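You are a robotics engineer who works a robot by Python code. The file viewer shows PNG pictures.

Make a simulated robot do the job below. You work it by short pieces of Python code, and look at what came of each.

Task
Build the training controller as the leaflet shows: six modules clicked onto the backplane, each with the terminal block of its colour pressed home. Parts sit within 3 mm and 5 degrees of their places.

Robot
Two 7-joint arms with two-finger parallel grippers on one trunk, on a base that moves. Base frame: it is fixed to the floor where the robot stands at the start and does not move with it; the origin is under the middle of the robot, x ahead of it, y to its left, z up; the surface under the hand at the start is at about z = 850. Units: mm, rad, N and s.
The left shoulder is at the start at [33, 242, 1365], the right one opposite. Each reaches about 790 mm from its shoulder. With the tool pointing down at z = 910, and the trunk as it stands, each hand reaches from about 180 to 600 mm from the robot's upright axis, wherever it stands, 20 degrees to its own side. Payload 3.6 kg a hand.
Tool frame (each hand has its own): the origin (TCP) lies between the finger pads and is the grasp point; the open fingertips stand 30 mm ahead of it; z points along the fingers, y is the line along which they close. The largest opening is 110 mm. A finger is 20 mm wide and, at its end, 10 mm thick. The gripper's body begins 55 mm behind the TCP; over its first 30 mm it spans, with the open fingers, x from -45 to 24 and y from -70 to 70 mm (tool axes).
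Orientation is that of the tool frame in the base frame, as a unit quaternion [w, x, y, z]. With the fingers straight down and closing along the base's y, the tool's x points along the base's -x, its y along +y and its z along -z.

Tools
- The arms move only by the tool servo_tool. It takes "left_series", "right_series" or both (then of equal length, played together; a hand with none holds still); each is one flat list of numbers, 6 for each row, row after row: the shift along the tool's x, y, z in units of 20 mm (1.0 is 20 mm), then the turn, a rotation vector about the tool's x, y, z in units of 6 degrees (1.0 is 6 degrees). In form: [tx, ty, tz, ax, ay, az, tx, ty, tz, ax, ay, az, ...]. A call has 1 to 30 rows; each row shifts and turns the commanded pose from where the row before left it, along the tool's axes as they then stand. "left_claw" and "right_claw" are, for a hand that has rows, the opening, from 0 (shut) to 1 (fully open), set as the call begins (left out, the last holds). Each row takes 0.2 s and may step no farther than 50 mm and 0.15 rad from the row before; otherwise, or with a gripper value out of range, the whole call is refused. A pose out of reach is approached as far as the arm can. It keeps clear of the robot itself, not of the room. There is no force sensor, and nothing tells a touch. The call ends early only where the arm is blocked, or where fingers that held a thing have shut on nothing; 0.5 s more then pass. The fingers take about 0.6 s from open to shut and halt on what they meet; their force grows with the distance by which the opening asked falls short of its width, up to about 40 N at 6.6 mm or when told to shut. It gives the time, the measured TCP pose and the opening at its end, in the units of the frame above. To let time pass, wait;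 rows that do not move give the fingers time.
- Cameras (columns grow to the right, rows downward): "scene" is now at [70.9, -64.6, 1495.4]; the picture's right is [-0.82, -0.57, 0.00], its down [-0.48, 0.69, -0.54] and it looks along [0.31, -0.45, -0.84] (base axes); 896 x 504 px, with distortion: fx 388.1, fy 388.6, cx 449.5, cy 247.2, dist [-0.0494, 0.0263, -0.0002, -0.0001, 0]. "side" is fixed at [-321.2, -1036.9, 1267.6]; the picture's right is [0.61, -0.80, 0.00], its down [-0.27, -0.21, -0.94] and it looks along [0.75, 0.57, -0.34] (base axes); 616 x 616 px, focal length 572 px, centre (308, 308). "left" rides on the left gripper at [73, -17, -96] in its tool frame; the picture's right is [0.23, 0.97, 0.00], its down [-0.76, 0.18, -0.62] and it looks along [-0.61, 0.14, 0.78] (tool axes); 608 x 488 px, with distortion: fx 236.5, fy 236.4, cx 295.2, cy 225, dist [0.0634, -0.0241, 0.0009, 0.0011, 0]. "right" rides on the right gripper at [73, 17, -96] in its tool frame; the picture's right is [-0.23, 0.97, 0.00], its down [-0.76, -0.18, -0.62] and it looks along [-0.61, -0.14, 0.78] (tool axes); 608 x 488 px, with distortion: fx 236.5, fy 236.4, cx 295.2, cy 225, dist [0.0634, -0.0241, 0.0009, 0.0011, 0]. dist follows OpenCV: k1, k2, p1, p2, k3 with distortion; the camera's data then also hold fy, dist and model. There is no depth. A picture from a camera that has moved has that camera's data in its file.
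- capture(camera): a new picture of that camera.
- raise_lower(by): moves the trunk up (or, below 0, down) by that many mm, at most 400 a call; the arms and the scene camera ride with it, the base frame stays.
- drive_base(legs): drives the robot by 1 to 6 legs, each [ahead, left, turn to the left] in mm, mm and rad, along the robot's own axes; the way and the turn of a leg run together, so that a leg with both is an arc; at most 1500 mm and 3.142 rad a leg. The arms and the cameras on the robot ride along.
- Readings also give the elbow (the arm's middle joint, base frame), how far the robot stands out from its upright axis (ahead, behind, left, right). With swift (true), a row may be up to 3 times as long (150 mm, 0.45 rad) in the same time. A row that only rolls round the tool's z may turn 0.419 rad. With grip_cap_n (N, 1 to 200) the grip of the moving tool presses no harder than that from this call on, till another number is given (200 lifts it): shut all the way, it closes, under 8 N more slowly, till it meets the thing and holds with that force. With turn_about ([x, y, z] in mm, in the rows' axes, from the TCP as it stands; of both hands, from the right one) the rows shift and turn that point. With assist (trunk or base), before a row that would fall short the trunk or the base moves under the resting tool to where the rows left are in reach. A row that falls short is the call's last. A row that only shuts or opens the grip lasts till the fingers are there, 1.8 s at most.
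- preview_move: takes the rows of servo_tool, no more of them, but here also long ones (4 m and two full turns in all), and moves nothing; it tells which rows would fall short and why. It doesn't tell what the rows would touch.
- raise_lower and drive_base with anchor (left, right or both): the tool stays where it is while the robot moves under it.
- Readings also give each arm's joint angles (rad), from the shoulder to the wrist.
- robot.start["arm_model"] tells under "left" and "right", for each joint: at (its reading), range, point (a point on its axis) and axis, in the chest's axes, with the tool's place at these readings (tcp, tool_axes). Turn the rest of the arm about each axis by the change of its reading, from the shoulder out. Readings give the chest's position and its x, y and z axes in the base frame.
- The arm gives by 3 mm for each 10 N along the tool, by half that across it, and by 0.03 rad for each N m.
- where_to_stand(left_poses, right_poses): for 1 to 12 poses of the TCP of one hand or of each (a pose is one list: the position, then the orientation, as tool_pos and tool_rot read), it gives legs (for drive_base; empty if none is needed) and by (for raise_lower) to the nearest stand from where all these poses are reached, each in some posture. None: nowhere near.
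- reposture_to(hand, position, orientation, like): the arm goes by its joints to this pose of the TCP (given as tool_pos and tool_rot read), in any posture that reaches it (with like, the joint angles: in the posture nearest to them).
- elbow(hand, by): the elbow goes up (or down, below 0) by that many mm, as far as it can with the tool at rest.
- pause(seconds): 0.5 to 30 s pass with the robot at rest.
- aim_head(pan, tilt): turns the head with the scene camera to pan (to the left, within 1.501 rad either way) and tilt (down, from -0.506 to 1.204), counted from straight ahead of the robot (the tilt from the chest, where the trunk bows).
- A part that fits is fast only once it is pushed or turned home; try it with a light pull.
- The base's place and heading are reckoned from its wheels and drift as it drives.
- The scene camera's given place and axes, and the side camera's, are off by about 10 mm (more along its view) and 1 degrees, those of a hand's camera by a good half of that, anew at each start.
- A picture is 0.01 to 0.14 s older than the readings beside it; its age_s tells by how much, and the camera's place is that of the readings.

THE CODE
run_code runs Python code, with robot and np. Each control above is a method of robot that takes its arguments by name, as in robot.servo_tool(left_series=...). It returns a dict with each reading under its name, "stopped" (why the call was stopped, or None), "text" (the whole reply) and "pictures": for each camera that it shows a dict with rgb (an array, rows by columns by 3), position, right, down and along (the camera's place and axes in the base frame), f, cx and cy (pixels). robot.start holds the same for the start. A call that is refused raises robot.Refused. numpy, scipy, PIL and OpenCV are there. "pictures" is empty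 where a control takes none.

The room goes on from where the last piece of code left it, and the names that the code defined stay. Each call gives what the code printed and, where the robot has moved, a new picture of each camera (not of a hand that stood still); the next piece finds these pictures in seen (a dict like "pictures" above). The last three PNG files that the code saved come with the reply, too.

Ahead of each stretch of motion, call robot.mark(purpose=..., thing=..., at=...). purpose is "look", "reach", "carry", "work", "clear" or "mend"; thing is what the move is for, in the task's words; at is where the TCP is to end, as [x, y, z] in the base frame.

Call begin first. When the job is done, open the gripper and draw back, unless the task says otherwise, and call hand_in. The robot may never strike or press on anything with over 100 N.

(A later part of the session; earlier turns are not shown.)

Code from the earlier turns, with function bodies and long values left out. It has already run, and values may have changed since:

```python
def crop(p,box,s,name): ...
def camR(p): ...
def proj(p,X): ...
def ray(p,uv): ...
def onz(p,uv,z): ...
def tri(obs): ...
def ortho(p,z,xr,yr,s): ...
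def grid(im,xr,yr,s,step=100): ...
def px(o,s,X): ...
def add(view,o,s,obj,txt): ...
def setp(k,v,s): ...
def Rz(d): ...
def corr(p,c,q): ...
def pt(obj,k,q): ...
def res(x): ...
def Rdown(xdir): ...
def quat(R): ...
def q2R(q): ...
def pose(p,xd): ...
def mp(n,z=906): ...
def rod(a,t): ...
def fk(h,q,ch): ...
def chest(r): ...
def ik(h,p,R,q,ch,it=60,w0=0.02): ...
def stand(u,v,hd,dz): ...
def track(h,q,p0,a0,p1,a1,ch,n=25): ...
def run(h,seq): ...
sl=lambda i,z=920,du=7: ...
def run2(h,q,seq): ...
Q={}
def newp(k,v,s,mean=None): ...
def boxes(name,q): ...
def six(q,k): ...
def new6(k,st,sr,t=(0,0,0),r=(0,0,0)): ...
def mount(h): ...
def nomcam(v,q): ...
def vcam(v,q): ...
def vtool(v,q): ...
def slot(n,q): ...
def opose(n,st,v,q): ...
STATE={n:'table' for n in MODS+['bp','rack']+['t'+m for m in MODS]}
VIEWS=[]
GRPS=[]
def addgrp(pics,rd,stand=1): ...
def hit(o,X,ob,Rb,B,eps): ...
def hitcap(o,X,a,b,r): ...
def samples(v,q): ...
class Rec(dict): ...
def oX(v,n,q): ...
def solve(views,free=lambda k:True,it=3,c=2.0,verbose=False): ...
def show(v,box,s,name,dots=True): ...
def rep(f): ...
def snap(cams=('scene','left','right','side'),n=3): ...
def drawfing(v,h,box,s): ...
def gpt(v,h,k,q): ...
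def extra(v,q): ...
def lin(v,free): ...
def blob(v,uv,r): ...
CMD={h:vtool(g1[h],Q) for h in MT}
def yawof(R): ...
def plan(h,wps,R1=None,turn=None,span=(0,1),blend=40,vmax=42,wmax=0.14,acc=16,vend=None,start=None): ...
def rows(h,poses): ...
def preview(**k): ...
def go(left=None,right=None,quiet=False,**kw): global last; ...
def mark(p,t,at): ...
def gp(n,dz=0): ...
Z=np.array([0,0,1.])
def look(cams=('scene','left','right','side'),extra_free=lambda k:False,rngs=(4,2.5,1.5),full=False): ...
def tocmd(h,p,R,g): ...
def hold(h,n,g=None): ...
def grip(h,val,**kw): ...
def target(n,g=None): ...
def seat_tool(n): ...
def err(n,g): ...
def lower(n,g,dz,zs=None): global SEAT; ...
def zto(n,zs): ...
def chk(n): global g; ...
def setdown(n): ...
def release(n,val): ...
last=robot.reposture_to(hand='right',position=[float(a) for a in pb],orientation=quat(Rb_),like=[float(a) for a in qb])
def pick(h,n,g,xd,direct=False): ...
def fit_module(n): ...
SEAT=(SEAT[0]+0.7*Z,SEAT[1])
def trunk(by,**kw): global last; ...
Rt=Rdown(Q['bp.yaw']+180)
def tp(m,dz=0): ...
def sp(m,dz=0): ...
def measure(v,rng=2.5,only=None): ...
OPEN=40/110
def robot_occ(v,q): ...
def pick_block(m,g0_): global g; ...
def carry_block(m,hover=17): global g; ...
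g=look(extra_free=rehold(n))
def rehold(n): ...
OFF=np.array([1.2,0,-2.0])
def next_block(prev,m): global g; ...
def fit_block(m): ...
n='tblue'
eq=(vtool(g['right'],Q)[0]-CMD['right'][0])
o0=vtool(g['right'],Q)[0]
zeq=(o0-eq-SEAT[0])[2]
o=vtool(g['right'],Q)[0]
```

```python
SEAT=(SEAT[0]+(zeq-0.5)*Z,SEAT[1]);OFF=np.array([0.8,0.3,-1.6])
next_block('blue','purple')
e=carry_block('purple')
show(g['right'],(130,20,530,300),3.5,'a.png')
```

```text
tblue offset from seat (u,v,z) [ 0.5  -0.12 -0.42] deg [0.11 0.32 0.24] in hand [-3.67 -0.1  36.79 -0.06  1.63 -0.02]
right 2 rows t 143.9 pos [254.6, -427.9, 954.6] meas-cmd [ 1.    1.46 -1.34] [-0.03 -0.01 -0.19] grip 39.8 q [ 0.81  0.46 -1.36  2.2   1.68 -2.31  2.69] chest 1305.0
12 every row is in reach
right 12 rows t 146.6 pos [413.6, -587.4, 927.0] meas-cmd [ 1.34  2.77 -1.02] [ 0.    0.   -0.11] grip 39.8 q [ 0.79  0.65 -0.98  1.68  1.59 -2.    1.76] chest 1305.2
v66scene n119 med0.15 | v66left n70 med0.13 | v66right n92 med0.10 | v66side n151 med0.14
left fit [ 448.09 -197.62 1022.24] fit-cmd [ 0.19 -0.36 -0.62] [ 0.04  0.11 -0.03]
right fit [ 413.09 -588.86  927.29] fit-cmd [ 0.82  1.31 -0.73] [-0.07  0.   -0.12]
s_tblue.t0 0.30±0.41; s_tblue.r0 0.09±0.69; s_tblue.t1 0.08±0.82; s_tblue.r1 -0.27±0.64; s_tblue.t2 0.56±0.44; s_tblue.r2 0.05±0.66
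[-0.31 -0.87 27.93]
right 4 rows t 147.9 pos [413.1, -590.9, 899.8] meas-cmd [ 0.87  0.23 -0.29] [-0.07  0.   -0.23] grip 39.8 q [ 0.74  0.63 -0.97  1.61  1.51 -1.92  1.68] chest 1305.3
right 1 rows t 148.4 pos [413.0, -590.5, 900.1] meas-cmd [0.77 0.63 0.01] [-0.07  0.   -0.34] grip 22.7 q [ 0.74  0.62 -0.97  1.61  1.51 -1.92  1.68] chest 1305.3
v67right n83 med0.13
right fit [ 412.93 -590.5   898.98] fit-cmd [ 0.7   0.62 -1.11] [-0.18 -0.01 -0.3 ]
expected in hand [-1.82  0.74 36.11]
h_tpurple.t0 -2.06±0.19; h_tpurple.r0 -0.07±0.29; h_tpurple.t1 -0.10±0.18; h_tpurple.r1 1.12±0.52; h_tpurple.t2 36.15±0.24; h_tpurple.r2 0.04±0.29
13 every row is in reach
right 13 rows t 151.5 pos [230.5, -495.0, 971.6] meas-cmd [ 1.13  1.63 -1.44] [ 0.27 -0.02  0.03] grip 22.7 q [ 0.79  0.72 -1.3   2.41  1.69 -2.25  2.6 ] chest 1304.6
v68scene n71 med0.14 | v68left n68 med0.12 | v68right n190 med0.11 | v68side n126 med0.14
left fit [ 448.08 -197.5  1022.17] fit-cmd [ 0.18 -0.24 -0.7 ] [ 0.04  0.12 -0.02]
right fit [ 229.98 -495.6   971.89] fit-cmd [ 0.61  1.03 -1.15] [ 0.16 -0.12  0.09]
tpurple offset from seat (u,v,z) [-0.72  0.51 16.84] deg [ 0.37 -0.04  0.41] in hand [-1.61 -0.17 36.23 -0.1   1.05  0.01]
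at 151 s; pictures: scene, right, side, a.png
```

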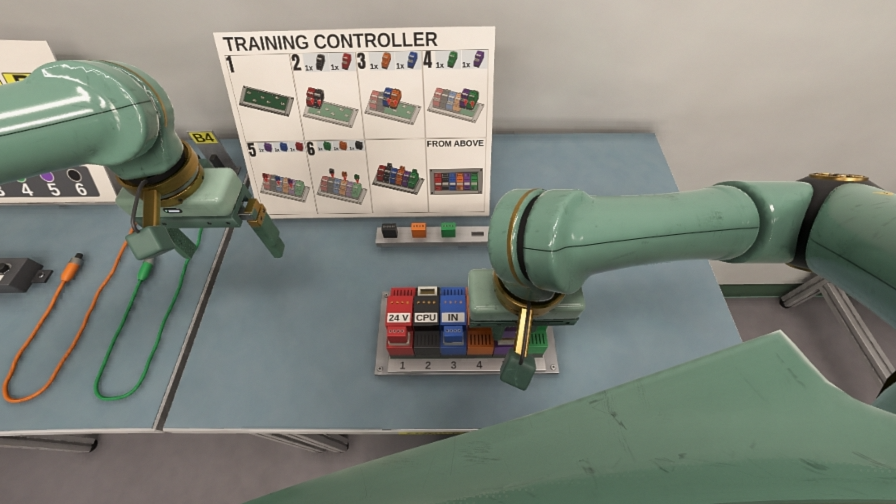

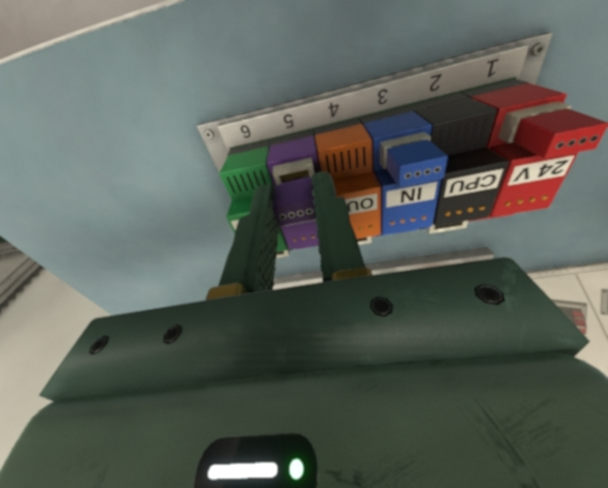

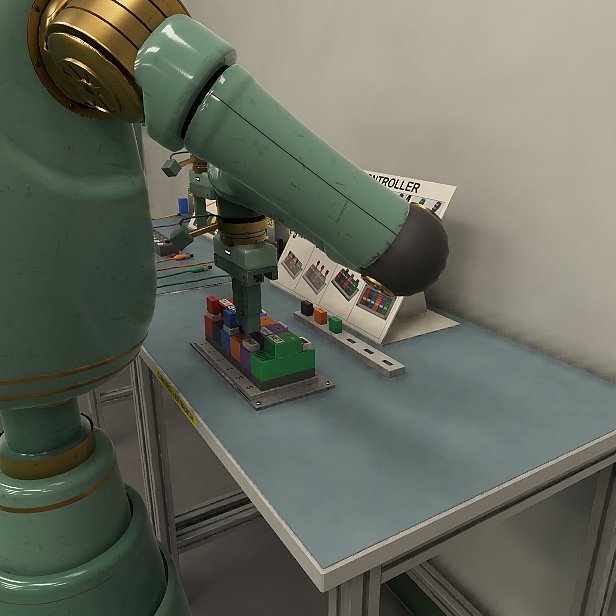

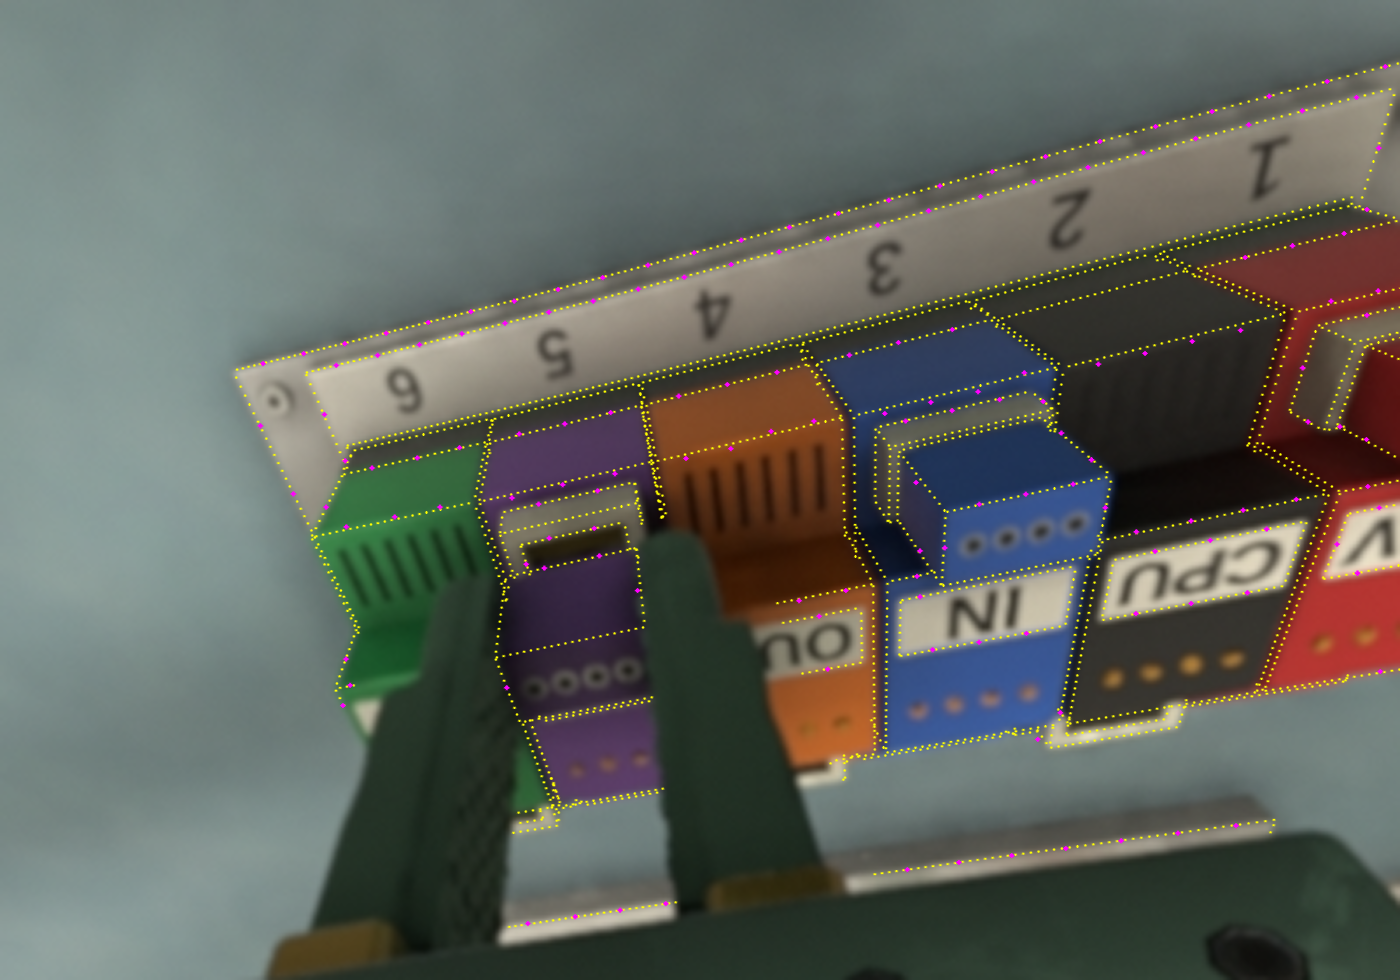

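```python
def fit_block(m):
    global zeq
    n='t'+m;mark('work',m+' terminal block',seat_tool(n)[0])
    eq0=vtool(g['right'],Q)[0]-CMD['right'][0]
    lower(n,g,0,zs=[14.5,11.5]);e=chk(n);eq=vtool(g['right'],Q)[0]-CMD['right'][0];eq[2]=0.65*eq[2]+0.35*eq0[2]
    assert np.hypot(*e[:2])<1.6
    lower(n,g,-2.5);e=chk(n);o0=vtool(g['right'],Q)[0]
    assert e[2]<0.9
    zeq=(o0-eq-SEAT[0])[2]
    zto(n,[-5.5,-8,-9,-9,-5,zeq-1.5,zeq-0.3,zeq+0.6,zeq+1.2]);e=chk(n);o=vtool(g['right'],Q)[0]
    print('RISE under pull',o-o0,'stretch',eq-(o-CMD['right'][0]))
    return (o-o0)[2]
rise=fit_block('purple')
```

```text
right 2 rows t 152.2 pos [230.5, -495.3, 966.6] meas-cmd [ 0.53  1.85 -1.1 ] [ 0.05  0.03 -0.04] grip 22.7 q [ 0.78  0.71 -1.31  2.39  1.68 -2.25  2.6 ] chest 1304.6
v69right n225 med0.14 | v69side n128 med0.14
right fit [ 230.48 -495.19  966.7 ] fit-cmd [ 0.51  1.95 -1.  ] [-0.05 -0.08 -0.02]
tpurple offset from seat (u,v,z) [-0.23  0.74 11.77] deg [-0.25  0.56 -0.11] in hand [-1.78 -0.11 36.11 -0.05  1.65  0.02]
right 5 rows t 153.5 pos [229.7, -494.9, 955.3] meas-cmd [0.17 3.05 1.9 ] [ 0.3   0.23 -0.25] grip 22.7 q [ 0.73  0.72 -1.3   2.37  1.6  -2.21  2.54] chest 1303.8
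v70right n219 med0.16 | v70side n124 med0.14
right fit [ 229.67 -496.27  955.07] fit-cmd [0.14 1.68 1.66] [ 0.25  0.05 -0.14]
tpurple offset from seat (u,v,z) [-0.75 -0.31 -0.  ] deg [ 0.29 -0.38 -0.15] in hand [-1.42 -0.16 36.26 -0.11  1.04  0.04]
right 9 rows t 155.4 pos [229.8, -495.0, 955.3] meas-cmd [ 0.27  2.95 -2.02] [ 0.32  0.35 -0.14] grip 22.7 q [ 0.74  0.72 -1.31  2.38  1.61 -2.21  2.54] chest 1304.1
v71right n221 med0.17 | v71side n124 med0.14
right fit [ 229.77 -496.33  955.05] fit-cmd [ 0.24  1.62 -2.28] [ 0.29  0.12 -0.1 ]
tpurple offset from seat (u,v,z) [-0.71 -0.33 -0.02] deg [ 0.33 -0.3  -0.12] in hand [-1.38 -0.18 36.25 -0.14  1.03  0.06]
RISE under pull [ 0.1  -0.06 -0.02] stretch [0.26 0.33 1.22]
at 155 s; pictures: scene, right, side
```

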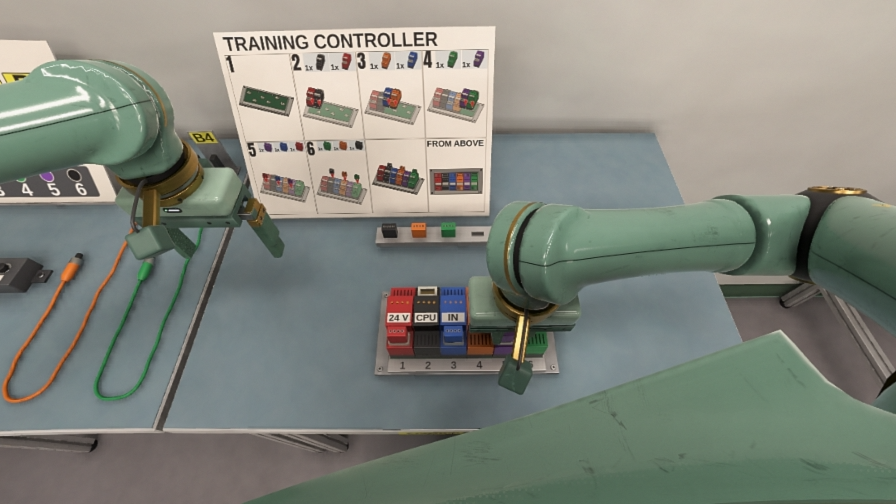

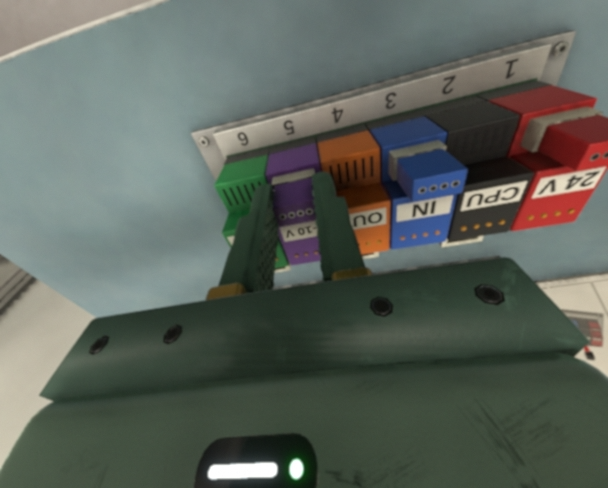

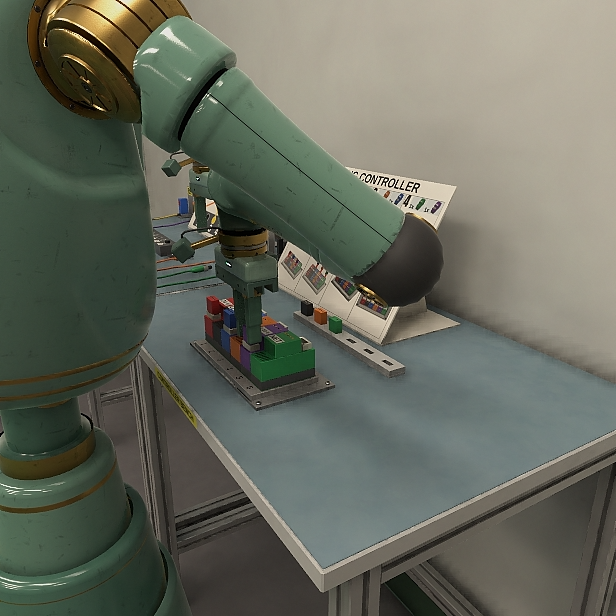

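```python
SEAT=(SEAT[0]+(zeq-0.5)*Z,SEAT[1]);OFF=np.array([1.0,0.8,-1.3])
next_block('purple','green')
e=carry_block('green')
show(g['right'],(130,20,530,300),3.5,'a.png');show(g['side'],(190,260,350,410),6,'b.png')
```

```text
tpurple offset from seat (u,v,z) [-0.71 -0.33 -0.02] deg [ 0.33 -0.3  -0.12] in hand [-1.38 -0.18 36.25 -0.14  1.03  0.06]
right 2 rows t 156.0 pos [229.9, -496.3, 954.4] meas-cmd [ 0.37  1.65 -1.22] [ 0.12 -0.08 -0.14] grip 39.7 q [ 0.73  0.72 -1.31  2.37  1.59 -2.2   2.54] chest 1304.2
12 every row is in reach
right 12 rows t 158.8 pos [452.2, -496.6, 925.9] meas-cmd [-0.06  2.53 -1.8 ] [ 0.2  -0.16 -0.34] grip 39.7 q [ 0.87  0.36 -1.01  1.46  1.53 -2.05  1.83] chest 1304.5
v72scene n107 med0.12 | v72left n64 med0.12 | v72right n98 med0.18 | v72side n134 med0.13
left fit [ 448.21 -197.55 1022.32] fit-cmd [ 0.31 -0.29 -0.54] [ 0.03  0.13 -0.05]
right fit [ 452.17 -497.22  925.86] fit-cmd [-0.09  1.91 -1.85] [ 0.08 -0.19 -0.21]
s_tpurple.t0 0.05±0.42; s_tpurple.r0 0.11±0.66; s_tpurple.t1 -0.43±0.79; s_tpurple.r1 0.02±0.65; s_tpurple.t2 0.56±0.42; s_tpurple.r2 0.32±0.67
[-1.36 -0.68 26.48]
right 4 rows t 160.0 pos [453.6, -500.8, 900.9] meas-cmd [ 0.24 -0.57 -0.33] [ 0.19 -0.21  0.03] grip 39.7 q [ 0.84  0.34 -1.01  1.39  1.45 -1.97  1.74] chest 1304.5
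right 1 rows t 160.5 pos [453.6, -500.3, 901.2] meas-cmd [ 0.24 -0.07 -0.03] [ 0.19 -0.21  0.03] grip 23.0 q [ 0.84  0.34 -1.01  1.39  1.45 -1.97  1.74] chest 1304.5
v73right n103 med0.13
right fit [ 453.21 -499.41  900.18] fit-cmd [-0.15  0.82 -1.05] [ 0.14 -0.28  0.07]
expected in hand [ 2.38  0.99 37.3 ]
h_tgreen.t0 1.92±0.17; h_tgreen.r0 -0.06±0.28; h_tgreen.t1 -0.05±0.19; h_tgreen.r1 -0.31±0.52; h_tgreen.t2 37.21±0.24; h_tgreen.r2 0.06±0.29
11 every row is in reach
right 11 rows t 163.1 pos [284.7, -555.1, 972.9] meas-cmd [-0.07  1.92 -1.24] [ 0.04 -0.15 -0.24] grip 22.9 q [ 0.72  0.84 -1.06  2.25  1.74 -2.16  2.25] chest 1304.2
v74scene n100 med0.15 | v74left n63 med0.11 | v74right n221 med0.20 | v74side n119 med0.12
left fit [ 448.13 -197.54 1022.48] fit-cmd [ 0.23 -0.28 -0.39] [ 0.02  0.13 -0.05]
right fit [ 285.58 -554.93  972.83] fit-cmd [ 0.81  2.09 -1.31] [ 0.07 -0.07 -0.09]
tgreen offset from seat (u,v,z) [ 0.3   1.56 16.77] deg [-0.18  0.92 -0.21] in hand [ 1.93  0.03 37.24 -0.04  0.46  0.11]
at 163 s; pictures: scene, right, side, a.png, b.png
```

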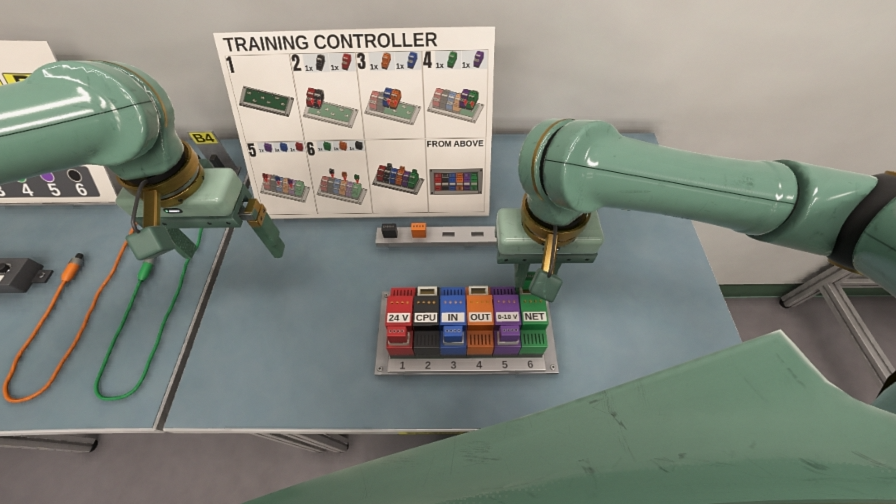

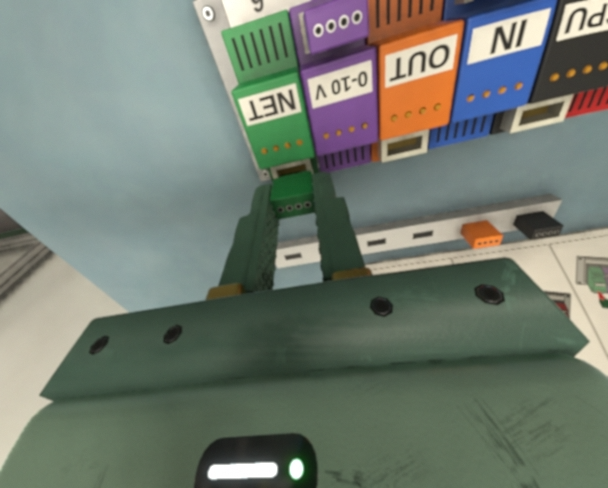

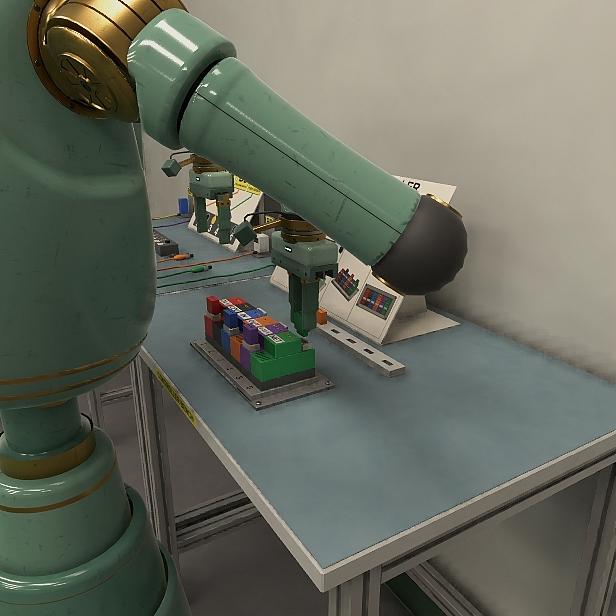

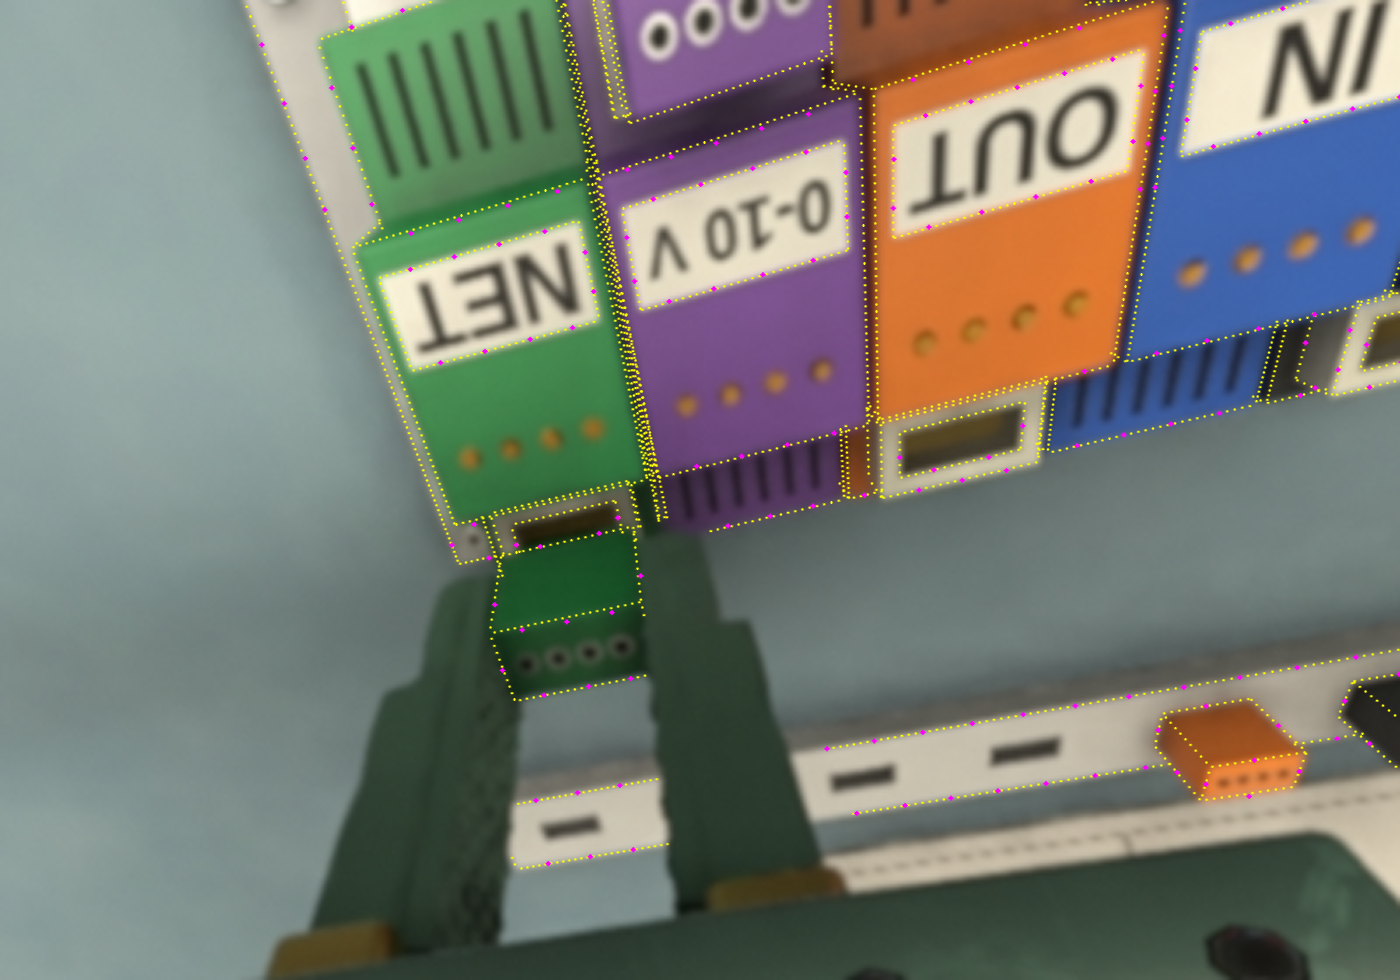

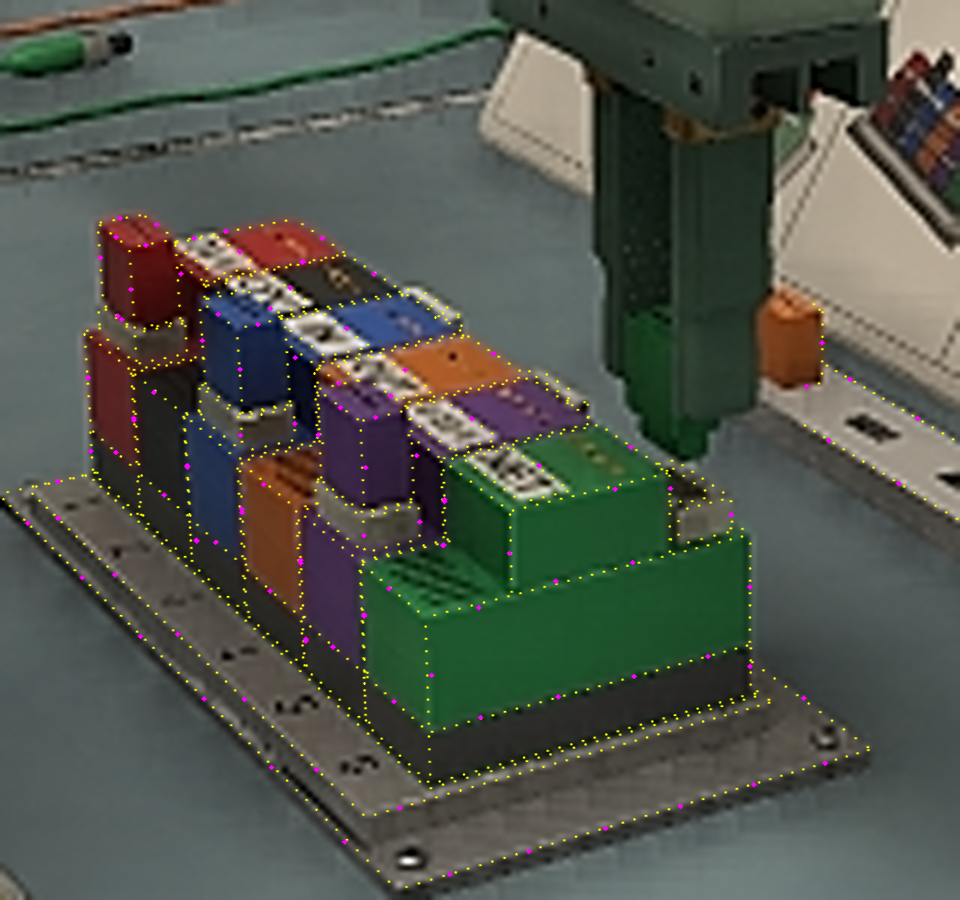

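```python
rise=fit_block('green')
```

```text
right 2 rows t 163.8 pos [284.3, -555.7, 968.2] meas-cmd [ 0.97  2.54 -0.7 ] [-0.02  0.12 -0.45] grip 22.9 q [ 0.7   0.84 -1.06  2.25  1.7  -2.15  2.24] chest 1304.2
v75right n215 med0.15 | v75side n120 med0.12
right fit [ 284.38 -556.08  968.04] fit-cmd [ 1.06  2.16 -0.86] [-0.09  0.11 -0.34]
tgreen offset from seat (u,v,z) [ 0.13  0.05 12.03] deg [-0.25 -0.18 -0.22] in hand [ 1.93  0.06 37.16 -0.    0.17  0.08]
right 5 rows t 165.2 pos [285.5, -556.4, 955.4] meas-cmd [2.26 2.03 1.04] [-0.19  0.13 -0.09] grip 22.9 q [ 0.67  0.84 -1.05  2.23  1.65 -2.11  2.18] chest 1304.5
v76right n227 med0.15 | v76side n116 med0.11
right fit [ 284.28 -556.64  956.  ] fit-cmd [1.04 1.78 1.63] [-0.1   0.01 -0.03]
tgreen offset from seat (u,v,z) [ 0.38 -0.42  0.01] deg [ 0.03 -0.54  0.37] in hand [ 1.73 -0.01 37.14 -0.01 -0.27  0.02]
right 9 rows t 167.4 pos [285.4, -556.3, 955.7] meas-cmd [ 2.16  2.13 -2.52] [-0.01 -0.14 -0.09] grip 22.9 q [ 0.66  0.84 -1.05  2.24  1.65 -2.1   2.18] chest 1304.8
v77right n227 med0.15 | v77side n116 med0.11
right fit [ 284.22 -556.5   956.3 ] fit-cmd [ 0.98  1.93 -1.92] [-0.04  0.   -0.07]
tgreen offset from seat (u,v,z) [ 0.26 -0.2   0.32] deg [ 0.09 -0.75  0.28] in hand [ 1.73  0.05 37.13 -0.   -0.5   0.07]
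RISE under pull [-0.06  0.15  0.3 ] stretch [0.07 0.23 0.9 ]
at 167 s; pictures: scene, right, side
```

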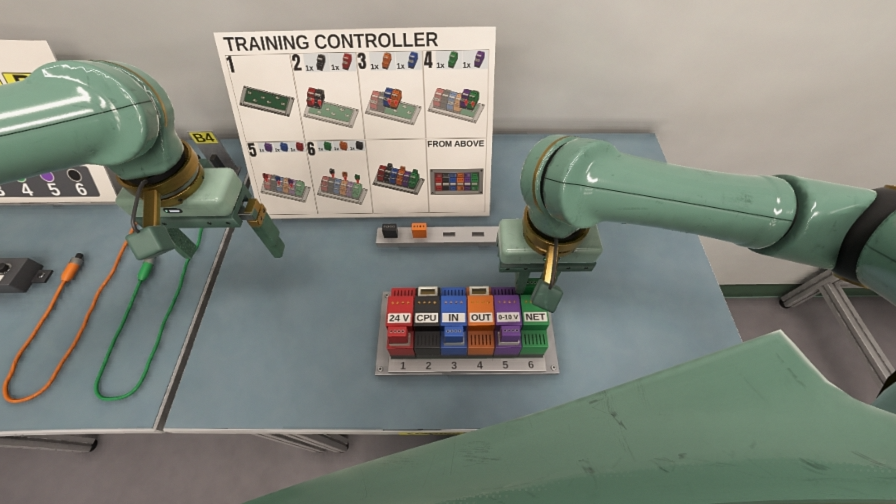

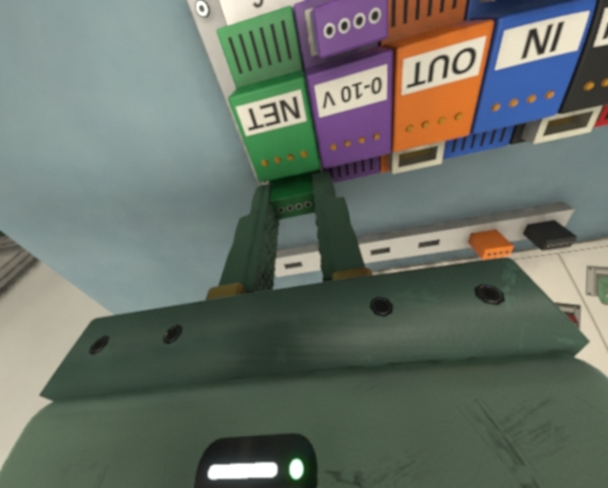

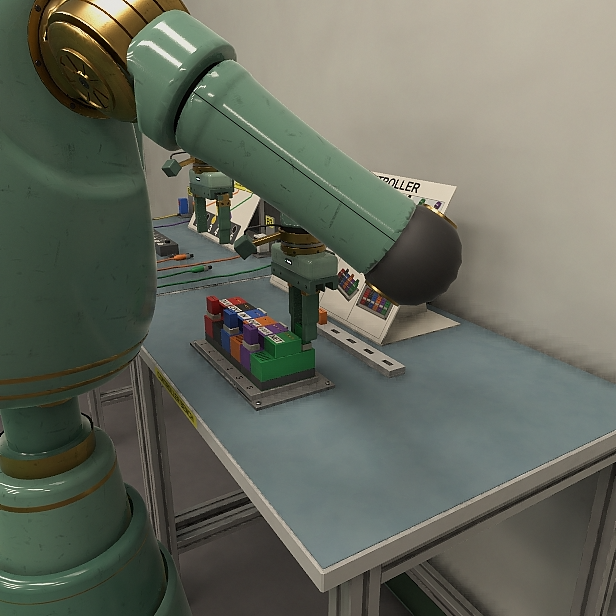

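```python
n='tgreen'
zto(n,[zeq+1.8]);e=chk(n)
```

```text
right 1 rows t 167.8 pos [283.4, -556.8, 956.5] meas-cmd [ 0.16  1.63 -2.32] [ 0.18 -0.41 -0.09] grip 22.8 q [ 0.66  0.84 -1.05  2.24  1.64 -2.1   2.18] chest 1302.8
v78right n224 med0.16 | v78side n118 med0.11
right fit [ 283.52 -557.07  956.83] fit-cmd [ 0.28  1.36 -1.99] [ 0.13 -0.35 -0.  ]
tgreen offset from seat (u,v,z) [-0.11 -1.01  0.94] deg [ 0.45 -0.96  0.39] in hand [ 1.84 -0.15 37.04 -0.08 -0.45  0.03]
at 168 s; pictures: scene, side
```

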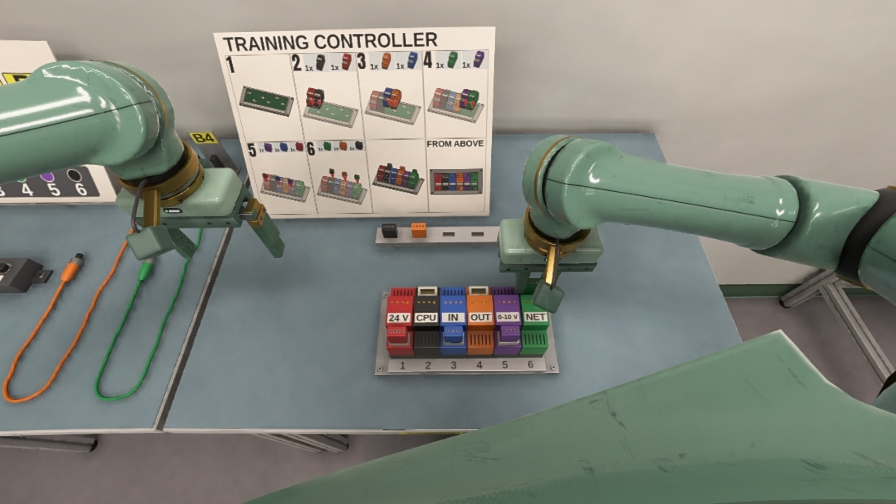

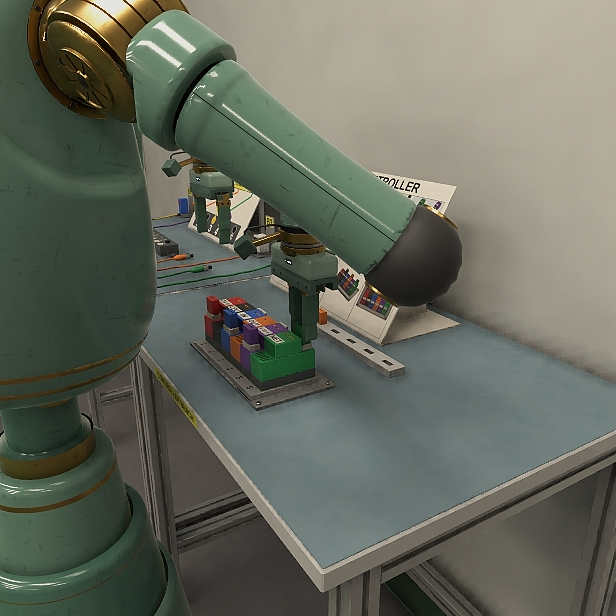

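```python
def fc(): return vtool(g['right'],Q)[0]-CMD['right'][0]
zto(n,[6,10.5,12.5]);e=chk(n);eq=fc()
lower(n,g,0,zs=[11,8.5,5.5,2.5,-0.5,-3.5,-6.5,-8.5,-8.5]);e=chk(n);o0=vtool(g['right'],Q)[0]
zeq=(o0-SEAT[0])[2]+1.3;print('up eq',eq,'zeq',zeq)
zto(n,[-4.5,zeq-1.5,zeq]);e=chk(n);print(vtool(g['right'],Q)[0]-o0)
zto(n,[zeq+0.5,zeq+1.0]);e=chk(n);print(vtool(g['right'],Q)[0]-o0)
```

```text
right 3 rows t 168.8 pos [283.4, -556.8, 968.2] meas-cmd [ 0.16  1.63 -1.16] [ 0.06 -0.39 -0.09] grip 22.8 q [ 0.7   0.85 -1.06  2.26  1.69 -2.13  2.22] chest 1302.8
v79right n212 med0.17 | v79side n111 med0.12
right fit [ 282.65 -556.77  967.82] fit-cmd [-0.59  1.65 -1.54] [ 0.07 -0.23 -0.02]
tgreen offset from seat (u,v,z) [-1.11 -1.08 11.95] deg [ 0.31 -0.88  0.36] in hand [ 1.86 -0.11 37.02 -0.04 -0.45  0.04]
right 9 rows t 170.6 pos [284.0, -557.0, 957.6] meas-cmd [-1.26  0.87  8.71] [-0.   -0.26 -0.19] grip 22.8 q [ 0.66  0.83 -1.04  2.22  1.67 -2.13  2.19] chest 1304.4
v80right n231 med0.16 | v80side n118 med0.12
right fit [ 284.54 -556.57  956.33] fit-cmd [-0.73  1.29  7.44] [-0.03 -0.25 -0.04]
tgreen offset from seat (u,v,z) [ 0.15 -0.28  0.35] deg [-0.15 -0.15 -0.04] in hand [ 1.74  0.06 37.15  0.02 -0.54  0.06]
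up eq [-0.59  1.65 -1.54] zeq 0.24038776253682959
right 3 rows t 171.4 pos [283.9, -557.0, 957.7] meas-cmd [-1.36  0.87  0.07] [-0.   -0.26 -0.19] grip 22.8 q [ 0.66  0.83 -1.04  2.22  1.67 -2.13  2.19] chest 1304.3
v81right n231 med0.16 | v81side n118 med0.12
right fit [ 284.55 -556.58  956.34] fit-cmd [-0.72  1.29 -1.28] [-0.04 -0.22 -0.04]
tgreen offset from seat (u,v,z) [ 0.15 -0.28  0.36] deg [-0.17 -0.12 -0.03] in hand [ 1.74  0.06 37.16  0.03 -0.54  0.04]
[ 0.01 -0.    0.02]
right 2 rows t 171.9 pos [284.0, -557.0, 957.7] meas-cmd [-1.26  0.87 -0.93] [-0.   -0.26 -0.19] grip 22.8 q [ 0.66  0.83 -1.04  2.22  1.67 -2.13  2.19] chest 1304.4
v82right n230 med0.16 | v82side n118 med0.12
right fit [ 284.56 -556.59  956.34] fit-cmd [-0.71  1.28 -2.29] [-0.02 -0.2  -0.05]
tgreen offset from seat (u,v,z) [ 0.15 -0.31  0.37] deg [-0.14 -0.12 -0.03] in hand [ 1.74  0.03 37.15  0.   -0.57  0.04]
[ 0.02 -0.01  0.01]
at 172 s; pictures: scene, side
```

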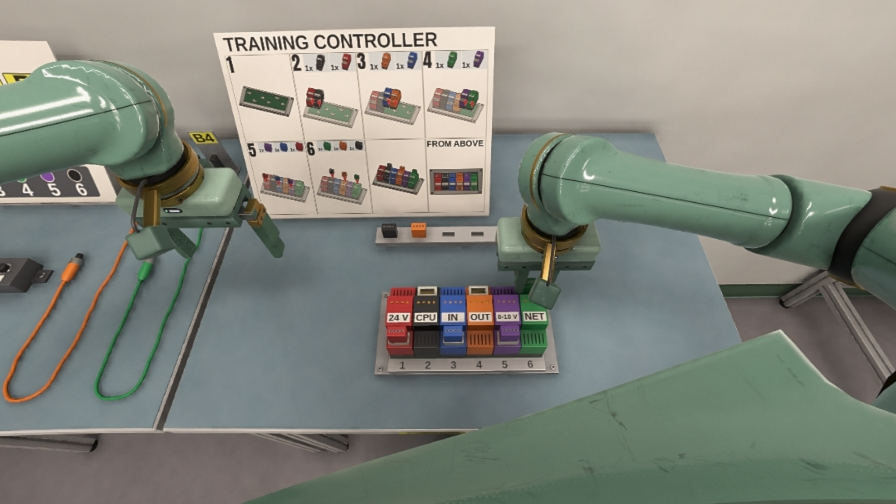

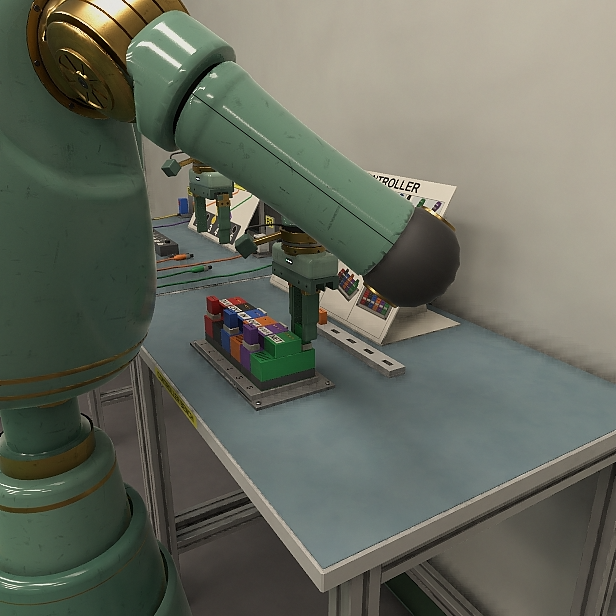

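```python
for dz in (1.5,2.0,2.5,3.0,3.5):
    zto(n,[zeq+dz]);e=chk(n);d=vtool(g['right'],Q)[0]-o0;print('>>>',dz,d)
    if d[2]>0.25: break
```

```text
right 1 rows t 172.3 pos [284.0, -556.9, 957.7] meas-cmd [-1.26  0.97 -1.43] [-0.12 -0.24 -0.19] grip 22.8 q [ 0.67  0.83 -1.05  2.22  1.67 -2.13  2.2 ] chest 1304.4
v83right n231 med0.15 | v83side n118 med0.11
right fit [ 284.56 -556.53  956.36] fit-cmd [-0.71  1.34 -2.76] [-0.09 -0.19 -0.05]
tgreen offset from seat (u,v,z) [ 0.04 -0.41  0.48] deg [-0.17 -0.09 -0.04] in hand [ 1.84 -0.07 37.06 -0.04 -0.51  0.05]
>>> 1.5 [0.02 0.04 0.04]
right 1 rows t 172.6 pos [283.9, -557.0, 957.7] meas-cmd [-1.36  0.87 -1.93] [-0.   -0.26 -0.19] grip 22.8 q [ 0.67  0.83 -1.04  2.22  1.67 -2.13  2.19] chest 1304.4
v84right n231 med0.16 | v84side n117 med0.12
right fit [ 284.55 -556.57  956.36] fit-cmd [-0.72  1.3  -3.27] [-0.05 -0.19 -0.05]
tgreen offset from seat (u,v,z) [ 0.13 -0.3   0.39] deg [-0.18 -0.1  -0.04] in hand [ 1.75  0.05 37.15  0.01 -0.54  0.06]
>>> 2.0 [0.01 0.01 0.03]
right 1 rows t 172.9 pos [284.0, -557.0, 957.8] meas-cmd [-1.26  0.87 -2.33] [-0.   -0.26 -0.19] grip 22.8 q [ 0.67  0.83 -1.04  2.23  1.67 -2.13  2.19] chest 1304.4
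v85right n232 med0.16 | v85side n117 med0.11
right fit [ 284.55 -556.58  956.36] fit-cmd [-0.72  1.29 -3.77] [-0.04 -0.2  -0.05]
tgreen offset from seat (u,v,z) [ 0.13 -0.29  0.39] deg [-0.18 -0.12 -0.04] in hand [ 1.75  0.06 37.15  0.03 -0.56  0.05]
>>> 2.5 [ 0.01 -0.    0.03]
right 1 rows t 173.4 pos [284.7, -556.8, 959.2] meas-cmd [-0.56  1.07 -1.43] [ 0.06  0.08 -0.31] grip 22.8 q [ 0.68  0.83 -1.05  2.23  1.69 -2.13  2.2 ] chest 1304.5
v86right n226 med0.14 | v86side n117 med0.12
right fit [ 285.17 -556.46  959.06] fit-cmd [-0.1   1.41 -1.57] [-0.01  0.09 -0.22]
tgreen offset from seat (u,v,z) [ 0.39 -0.1   3.11] deg [-0.22  0.49 -0.17] in hand [ 1.84 -0.04 37.13 -0.   -0.23  0.02]
>>> 3.0 [0.63 0.12 2.73]
at 173 s; pictures: scene, side
```

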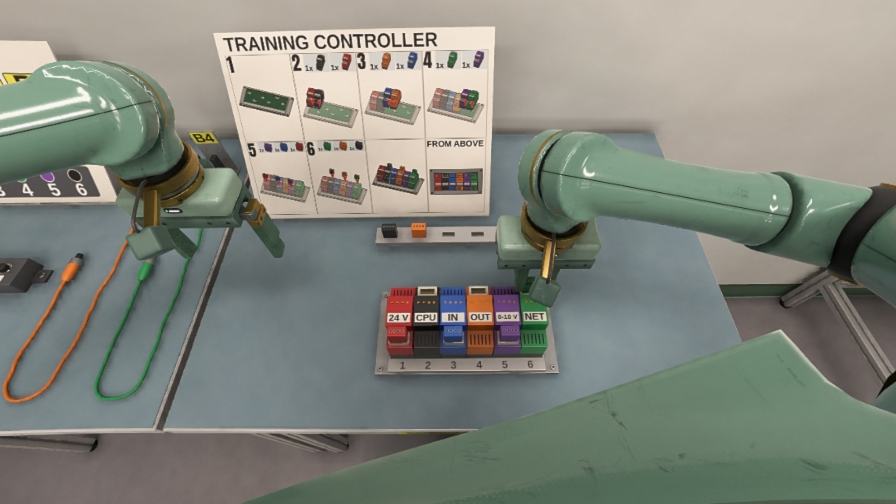

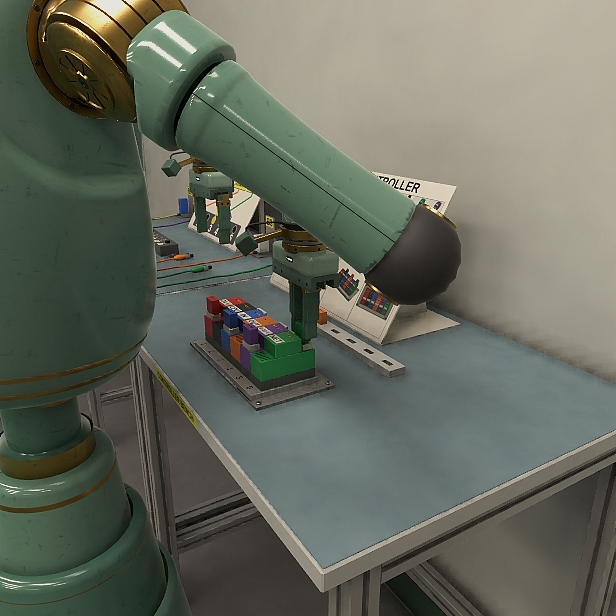

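```python
zto(n,[7,11,12.5]);e=chk(n);eq=fc()
lower(n,g,0,zs=[11,8.5,5.5,2.5,-0.5,-3.5,-6,-6.5]);e=chk(n);o0=vtool(g['right'],Q)[0]
zeq=(o0-SEAT[0])[2]-eq[2];print('up eq',eq,'zeq',zeq)
zto(n,[-3.5,zeq-1,zeq,zeq+0.7,zeq+1.2,zeq+1.6]);e=chk(n);print('>>>',vtool(g['right'],Q)[0]-o0)
rep(lambda k:k.startswith('s_t'))
```

```text
right 3 rows t 174.2 pos [284.1, -556.7, 968.1] meas-cmd [-1.16  1.17 -1.79] [-0.1  -0.13 -0.31] grip 22.8 q [ 0.7   0.84 -1.05  2.24  1.72 -2.15  2.23] chest 1303.9
v87right n220 med0.15 | v87side n119 med0.11
right fit [ 285.04 -556.98  967.9 ] fit-cmd [-0.22  0.89 -1.99] [-0.07 -0.07 -0.18]
tgreen offset from seat (u,v,z) [ 0.43 -0.63 11.94] deg [-0.23  0.78 -0.13] in hand [ 1.99 -0.05 37.14  0.    0.23  0.01]
right 8 rows t 175.9 pos [284.8, -556.6, 956.7] meas-cmd [0.22 0.47 5.22] [-0.1   0.23 -0.44] grip 22.8 q [ 0.67  0.83 -1.05  2.22  1.66 -2.12  2.19] chest 1304.7
v88right n231 med0.16 | v88side n117 med0.12
right fit [ 284.34 -556.49  956.36] fit-cmd [-0.24  0.57  4.88] [-0.07  0.3  -0.33]
tgreen offset from seat (u,v,z) [ 0.1  -0.3   0.35] deg [-0.18 -0.21 -0.15] in hand [ 1.77  0.03 37.17  0.04 -0.32  0.  ]
up eq [-0.22  0.89 -1.99] zeq 0.36955291074946217
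right 6 rows t 177.5 pos [285.0, -556.4, 959.0] meas-cmd [ 0.42  0.67 -0.95] [-0.15  0.01 -0.32] grip 22.8 q [ 0.68  0.83 -1.06  2.23  1.67 -2.12  2.2 ] chest 1305.2
v89right n233 med0.19 | v89side n116 med0.12
right fit [ 284.46 -555.97  958.26] fit-cmd [-0.12  1.09 -1.69] [-0.12  0.14 -0.23]
tgreen offset from seat (u,v,z) [0.15 0.25 2.22] deg [-0.17 -0.34 -0.04] in hand [ 1.75  0.05 37.2   0.05 -0.28  0.  ]
>>> [0.12 0.52 1.9 ]
s_tred.t0 0.17±0.09; s_tred.r0 0.05±0.18; s_tred.t1 0.22±0.09; s_tred.r1 -0.26±0.19; s_tred.t2 -0.06±0.09; s_tred.r2 -0.31±0.20; s_tblue.t0 0.48±0.19; s_tblue.r0 0.42±0.35; s_tblue.t1 0.09±0.16; s_tblue.r1 -1.10±0.35; s_tblue.t2 0.24±0.18; s_tblue.r2 0.62±0.34; s_tpurple.t0 0.01±0.39; s_tpurple.r0 0.20±0.63; s_tpurple.t1 -0.53±0.73; s_tpurple.r1 -0.12±0.63; s_tpurple.t2 0.63±0.36; s_tpurple.r2 0.58±0.65
at 177 s; pictures: scene, side
```

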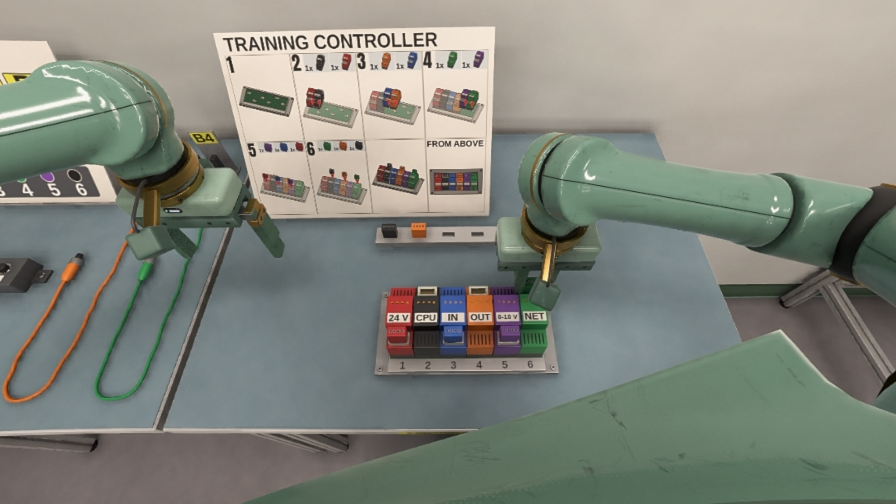

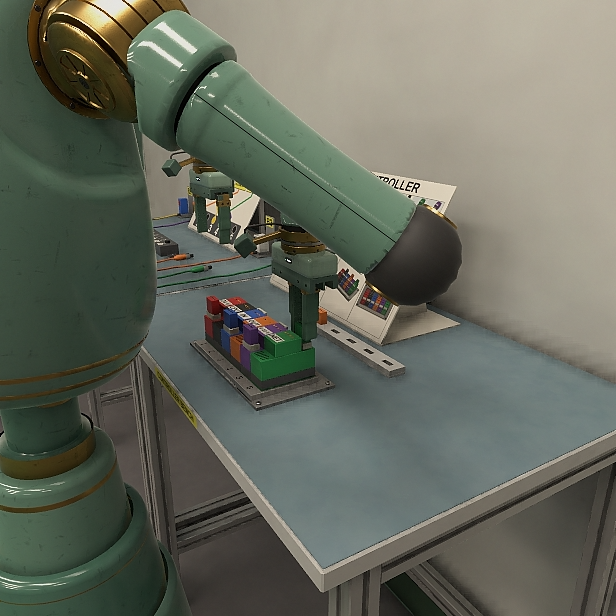

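```python
zto(n,[6.5,10.5,12]);e=chk(n);eq=fc()
seatp=o0.copy();SEAT=(np.r_[(seatp-eq)[:2],SEAT[0][2]],SEAT[1])
zto(n,[10.5,8,5,2,-1,-4,-6.5,-7.5]);e=chk(n);o0=vtool(g['right'],Q)[0]
zeq=(o0-SEAT[0])[2]+1.65;print('up eq',eq,'zeq',zeq)
zto(n,[-4,zeq-1.5,zeq-0.5]);e=chk(n);print('>>>',vtool(g['right'],Q)[0]-o0)
zto(n,[zeq+0.2,zeq+0.7,zeq+1.1]);e=chk(n);print('>>>',vtool(g['right'],Q)[0]-o0)
```

```text
right 3 rows t 178.5 pos [286.4, -555.9, 967.4] meas-cmd [ 1.82  1.17 -2.58] [-0.28 -0.09 -0.21] grip 22.8 q [ 0.7   0.84 -1.06  2.26  1.7  -2.14  2.23] chest 1305.1
v90right n202 med0.14 | v90side n115 med0.13
right fit [ 284.84 -556.34  968.32] fit-cmd [ 0.26  0.73 -1.66] [-0.12 -0.14 -0.19]
tgreen offset from seat (u,v,z) [ 0.67  0.02 12.37] deg [-0.03 -0.51 -0.03] in hand [ 1.89 -0.04 37.1   0.01 -0.19  0.03]
right 8 rows t 180.3 pos [284.4, -556.4, 956.9] meas-cmd [0.32 0.82 6.42] [ 0.01  0.21 -0.32] grip 22.8 q [ 0.65  0.83 -1.04  2.23  1.66 -2.13  2.19] chest 1304.7
v91right n236 med0.17 | v91side n116 med0.12
right fit [ 284.34 -556.42  956.43] fit-cmd [0.27 0.8  5.95] [-0.05  0.22 -0.21]
tgreen offset from seat (u,v,z) [-0.01 -0.27  0.51] deg [-0.08 -0.52 -0.09] in hand [ 1.9  -0.03 37.08 -0.01 -0.56  0.06]
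up eq [ 0.26  0.73 -1.66] zeq 0.1020047676791136
right 3 rows t 180.9 pos [284.4, -556.5, 956.9] meas-cmd [ 0.32  0.72 -0.68] [ 0.03  0.32 -0.32] grip 22.8 q [ 0.66  0.83 -1.04  2.23  1.67 -2.13  2.2 ] chest 1303.4
v92right n235 med0.16 | v92side n115 med0.12
right fit [ 284.37 -556.43  956.44] fit-cmd [ 0.29  0.79 -1.14] [-0.04  0.26 -0.23]
tgreen offset from seat (u,v,z) [-0.02 -0.31  0.53] deg [-0.06 -0.47 -0.09] in hand [ 1.91 -0.07 37.07 -0.03 -0.56  0.05]
>>> [ 0.03 -0.01  0.01]
right 3 rows t 181.8 pos [284.4, -556.5, 956.9] meas-cmd [ 0.32  0.72 -2.28] [ 0.03  0.32 -0.32] grip 22.8 q [ 0.66  0.83 -1.04  2.23  1.66 -2.13  2.2 ] chest 1303.5
v93right n235 med0.16 | v93side n117 med0.12
right fit [ 284.35 -556.43  956.46] fit-cmd [ 0.28  0.79 -2.72] [-0.05  0.25 -0.23]
tgreen offset from seat (u,v,z) [-0.03 -0.31  0.54] deg [-0.07 -0.48 -0.09] in hand [ 1.91 -0.06 37.08 -0.03 -0.56  0.05]
>>> [ 0.01 -0.01  0.03]
at 182 s; pictures: scene, side
```

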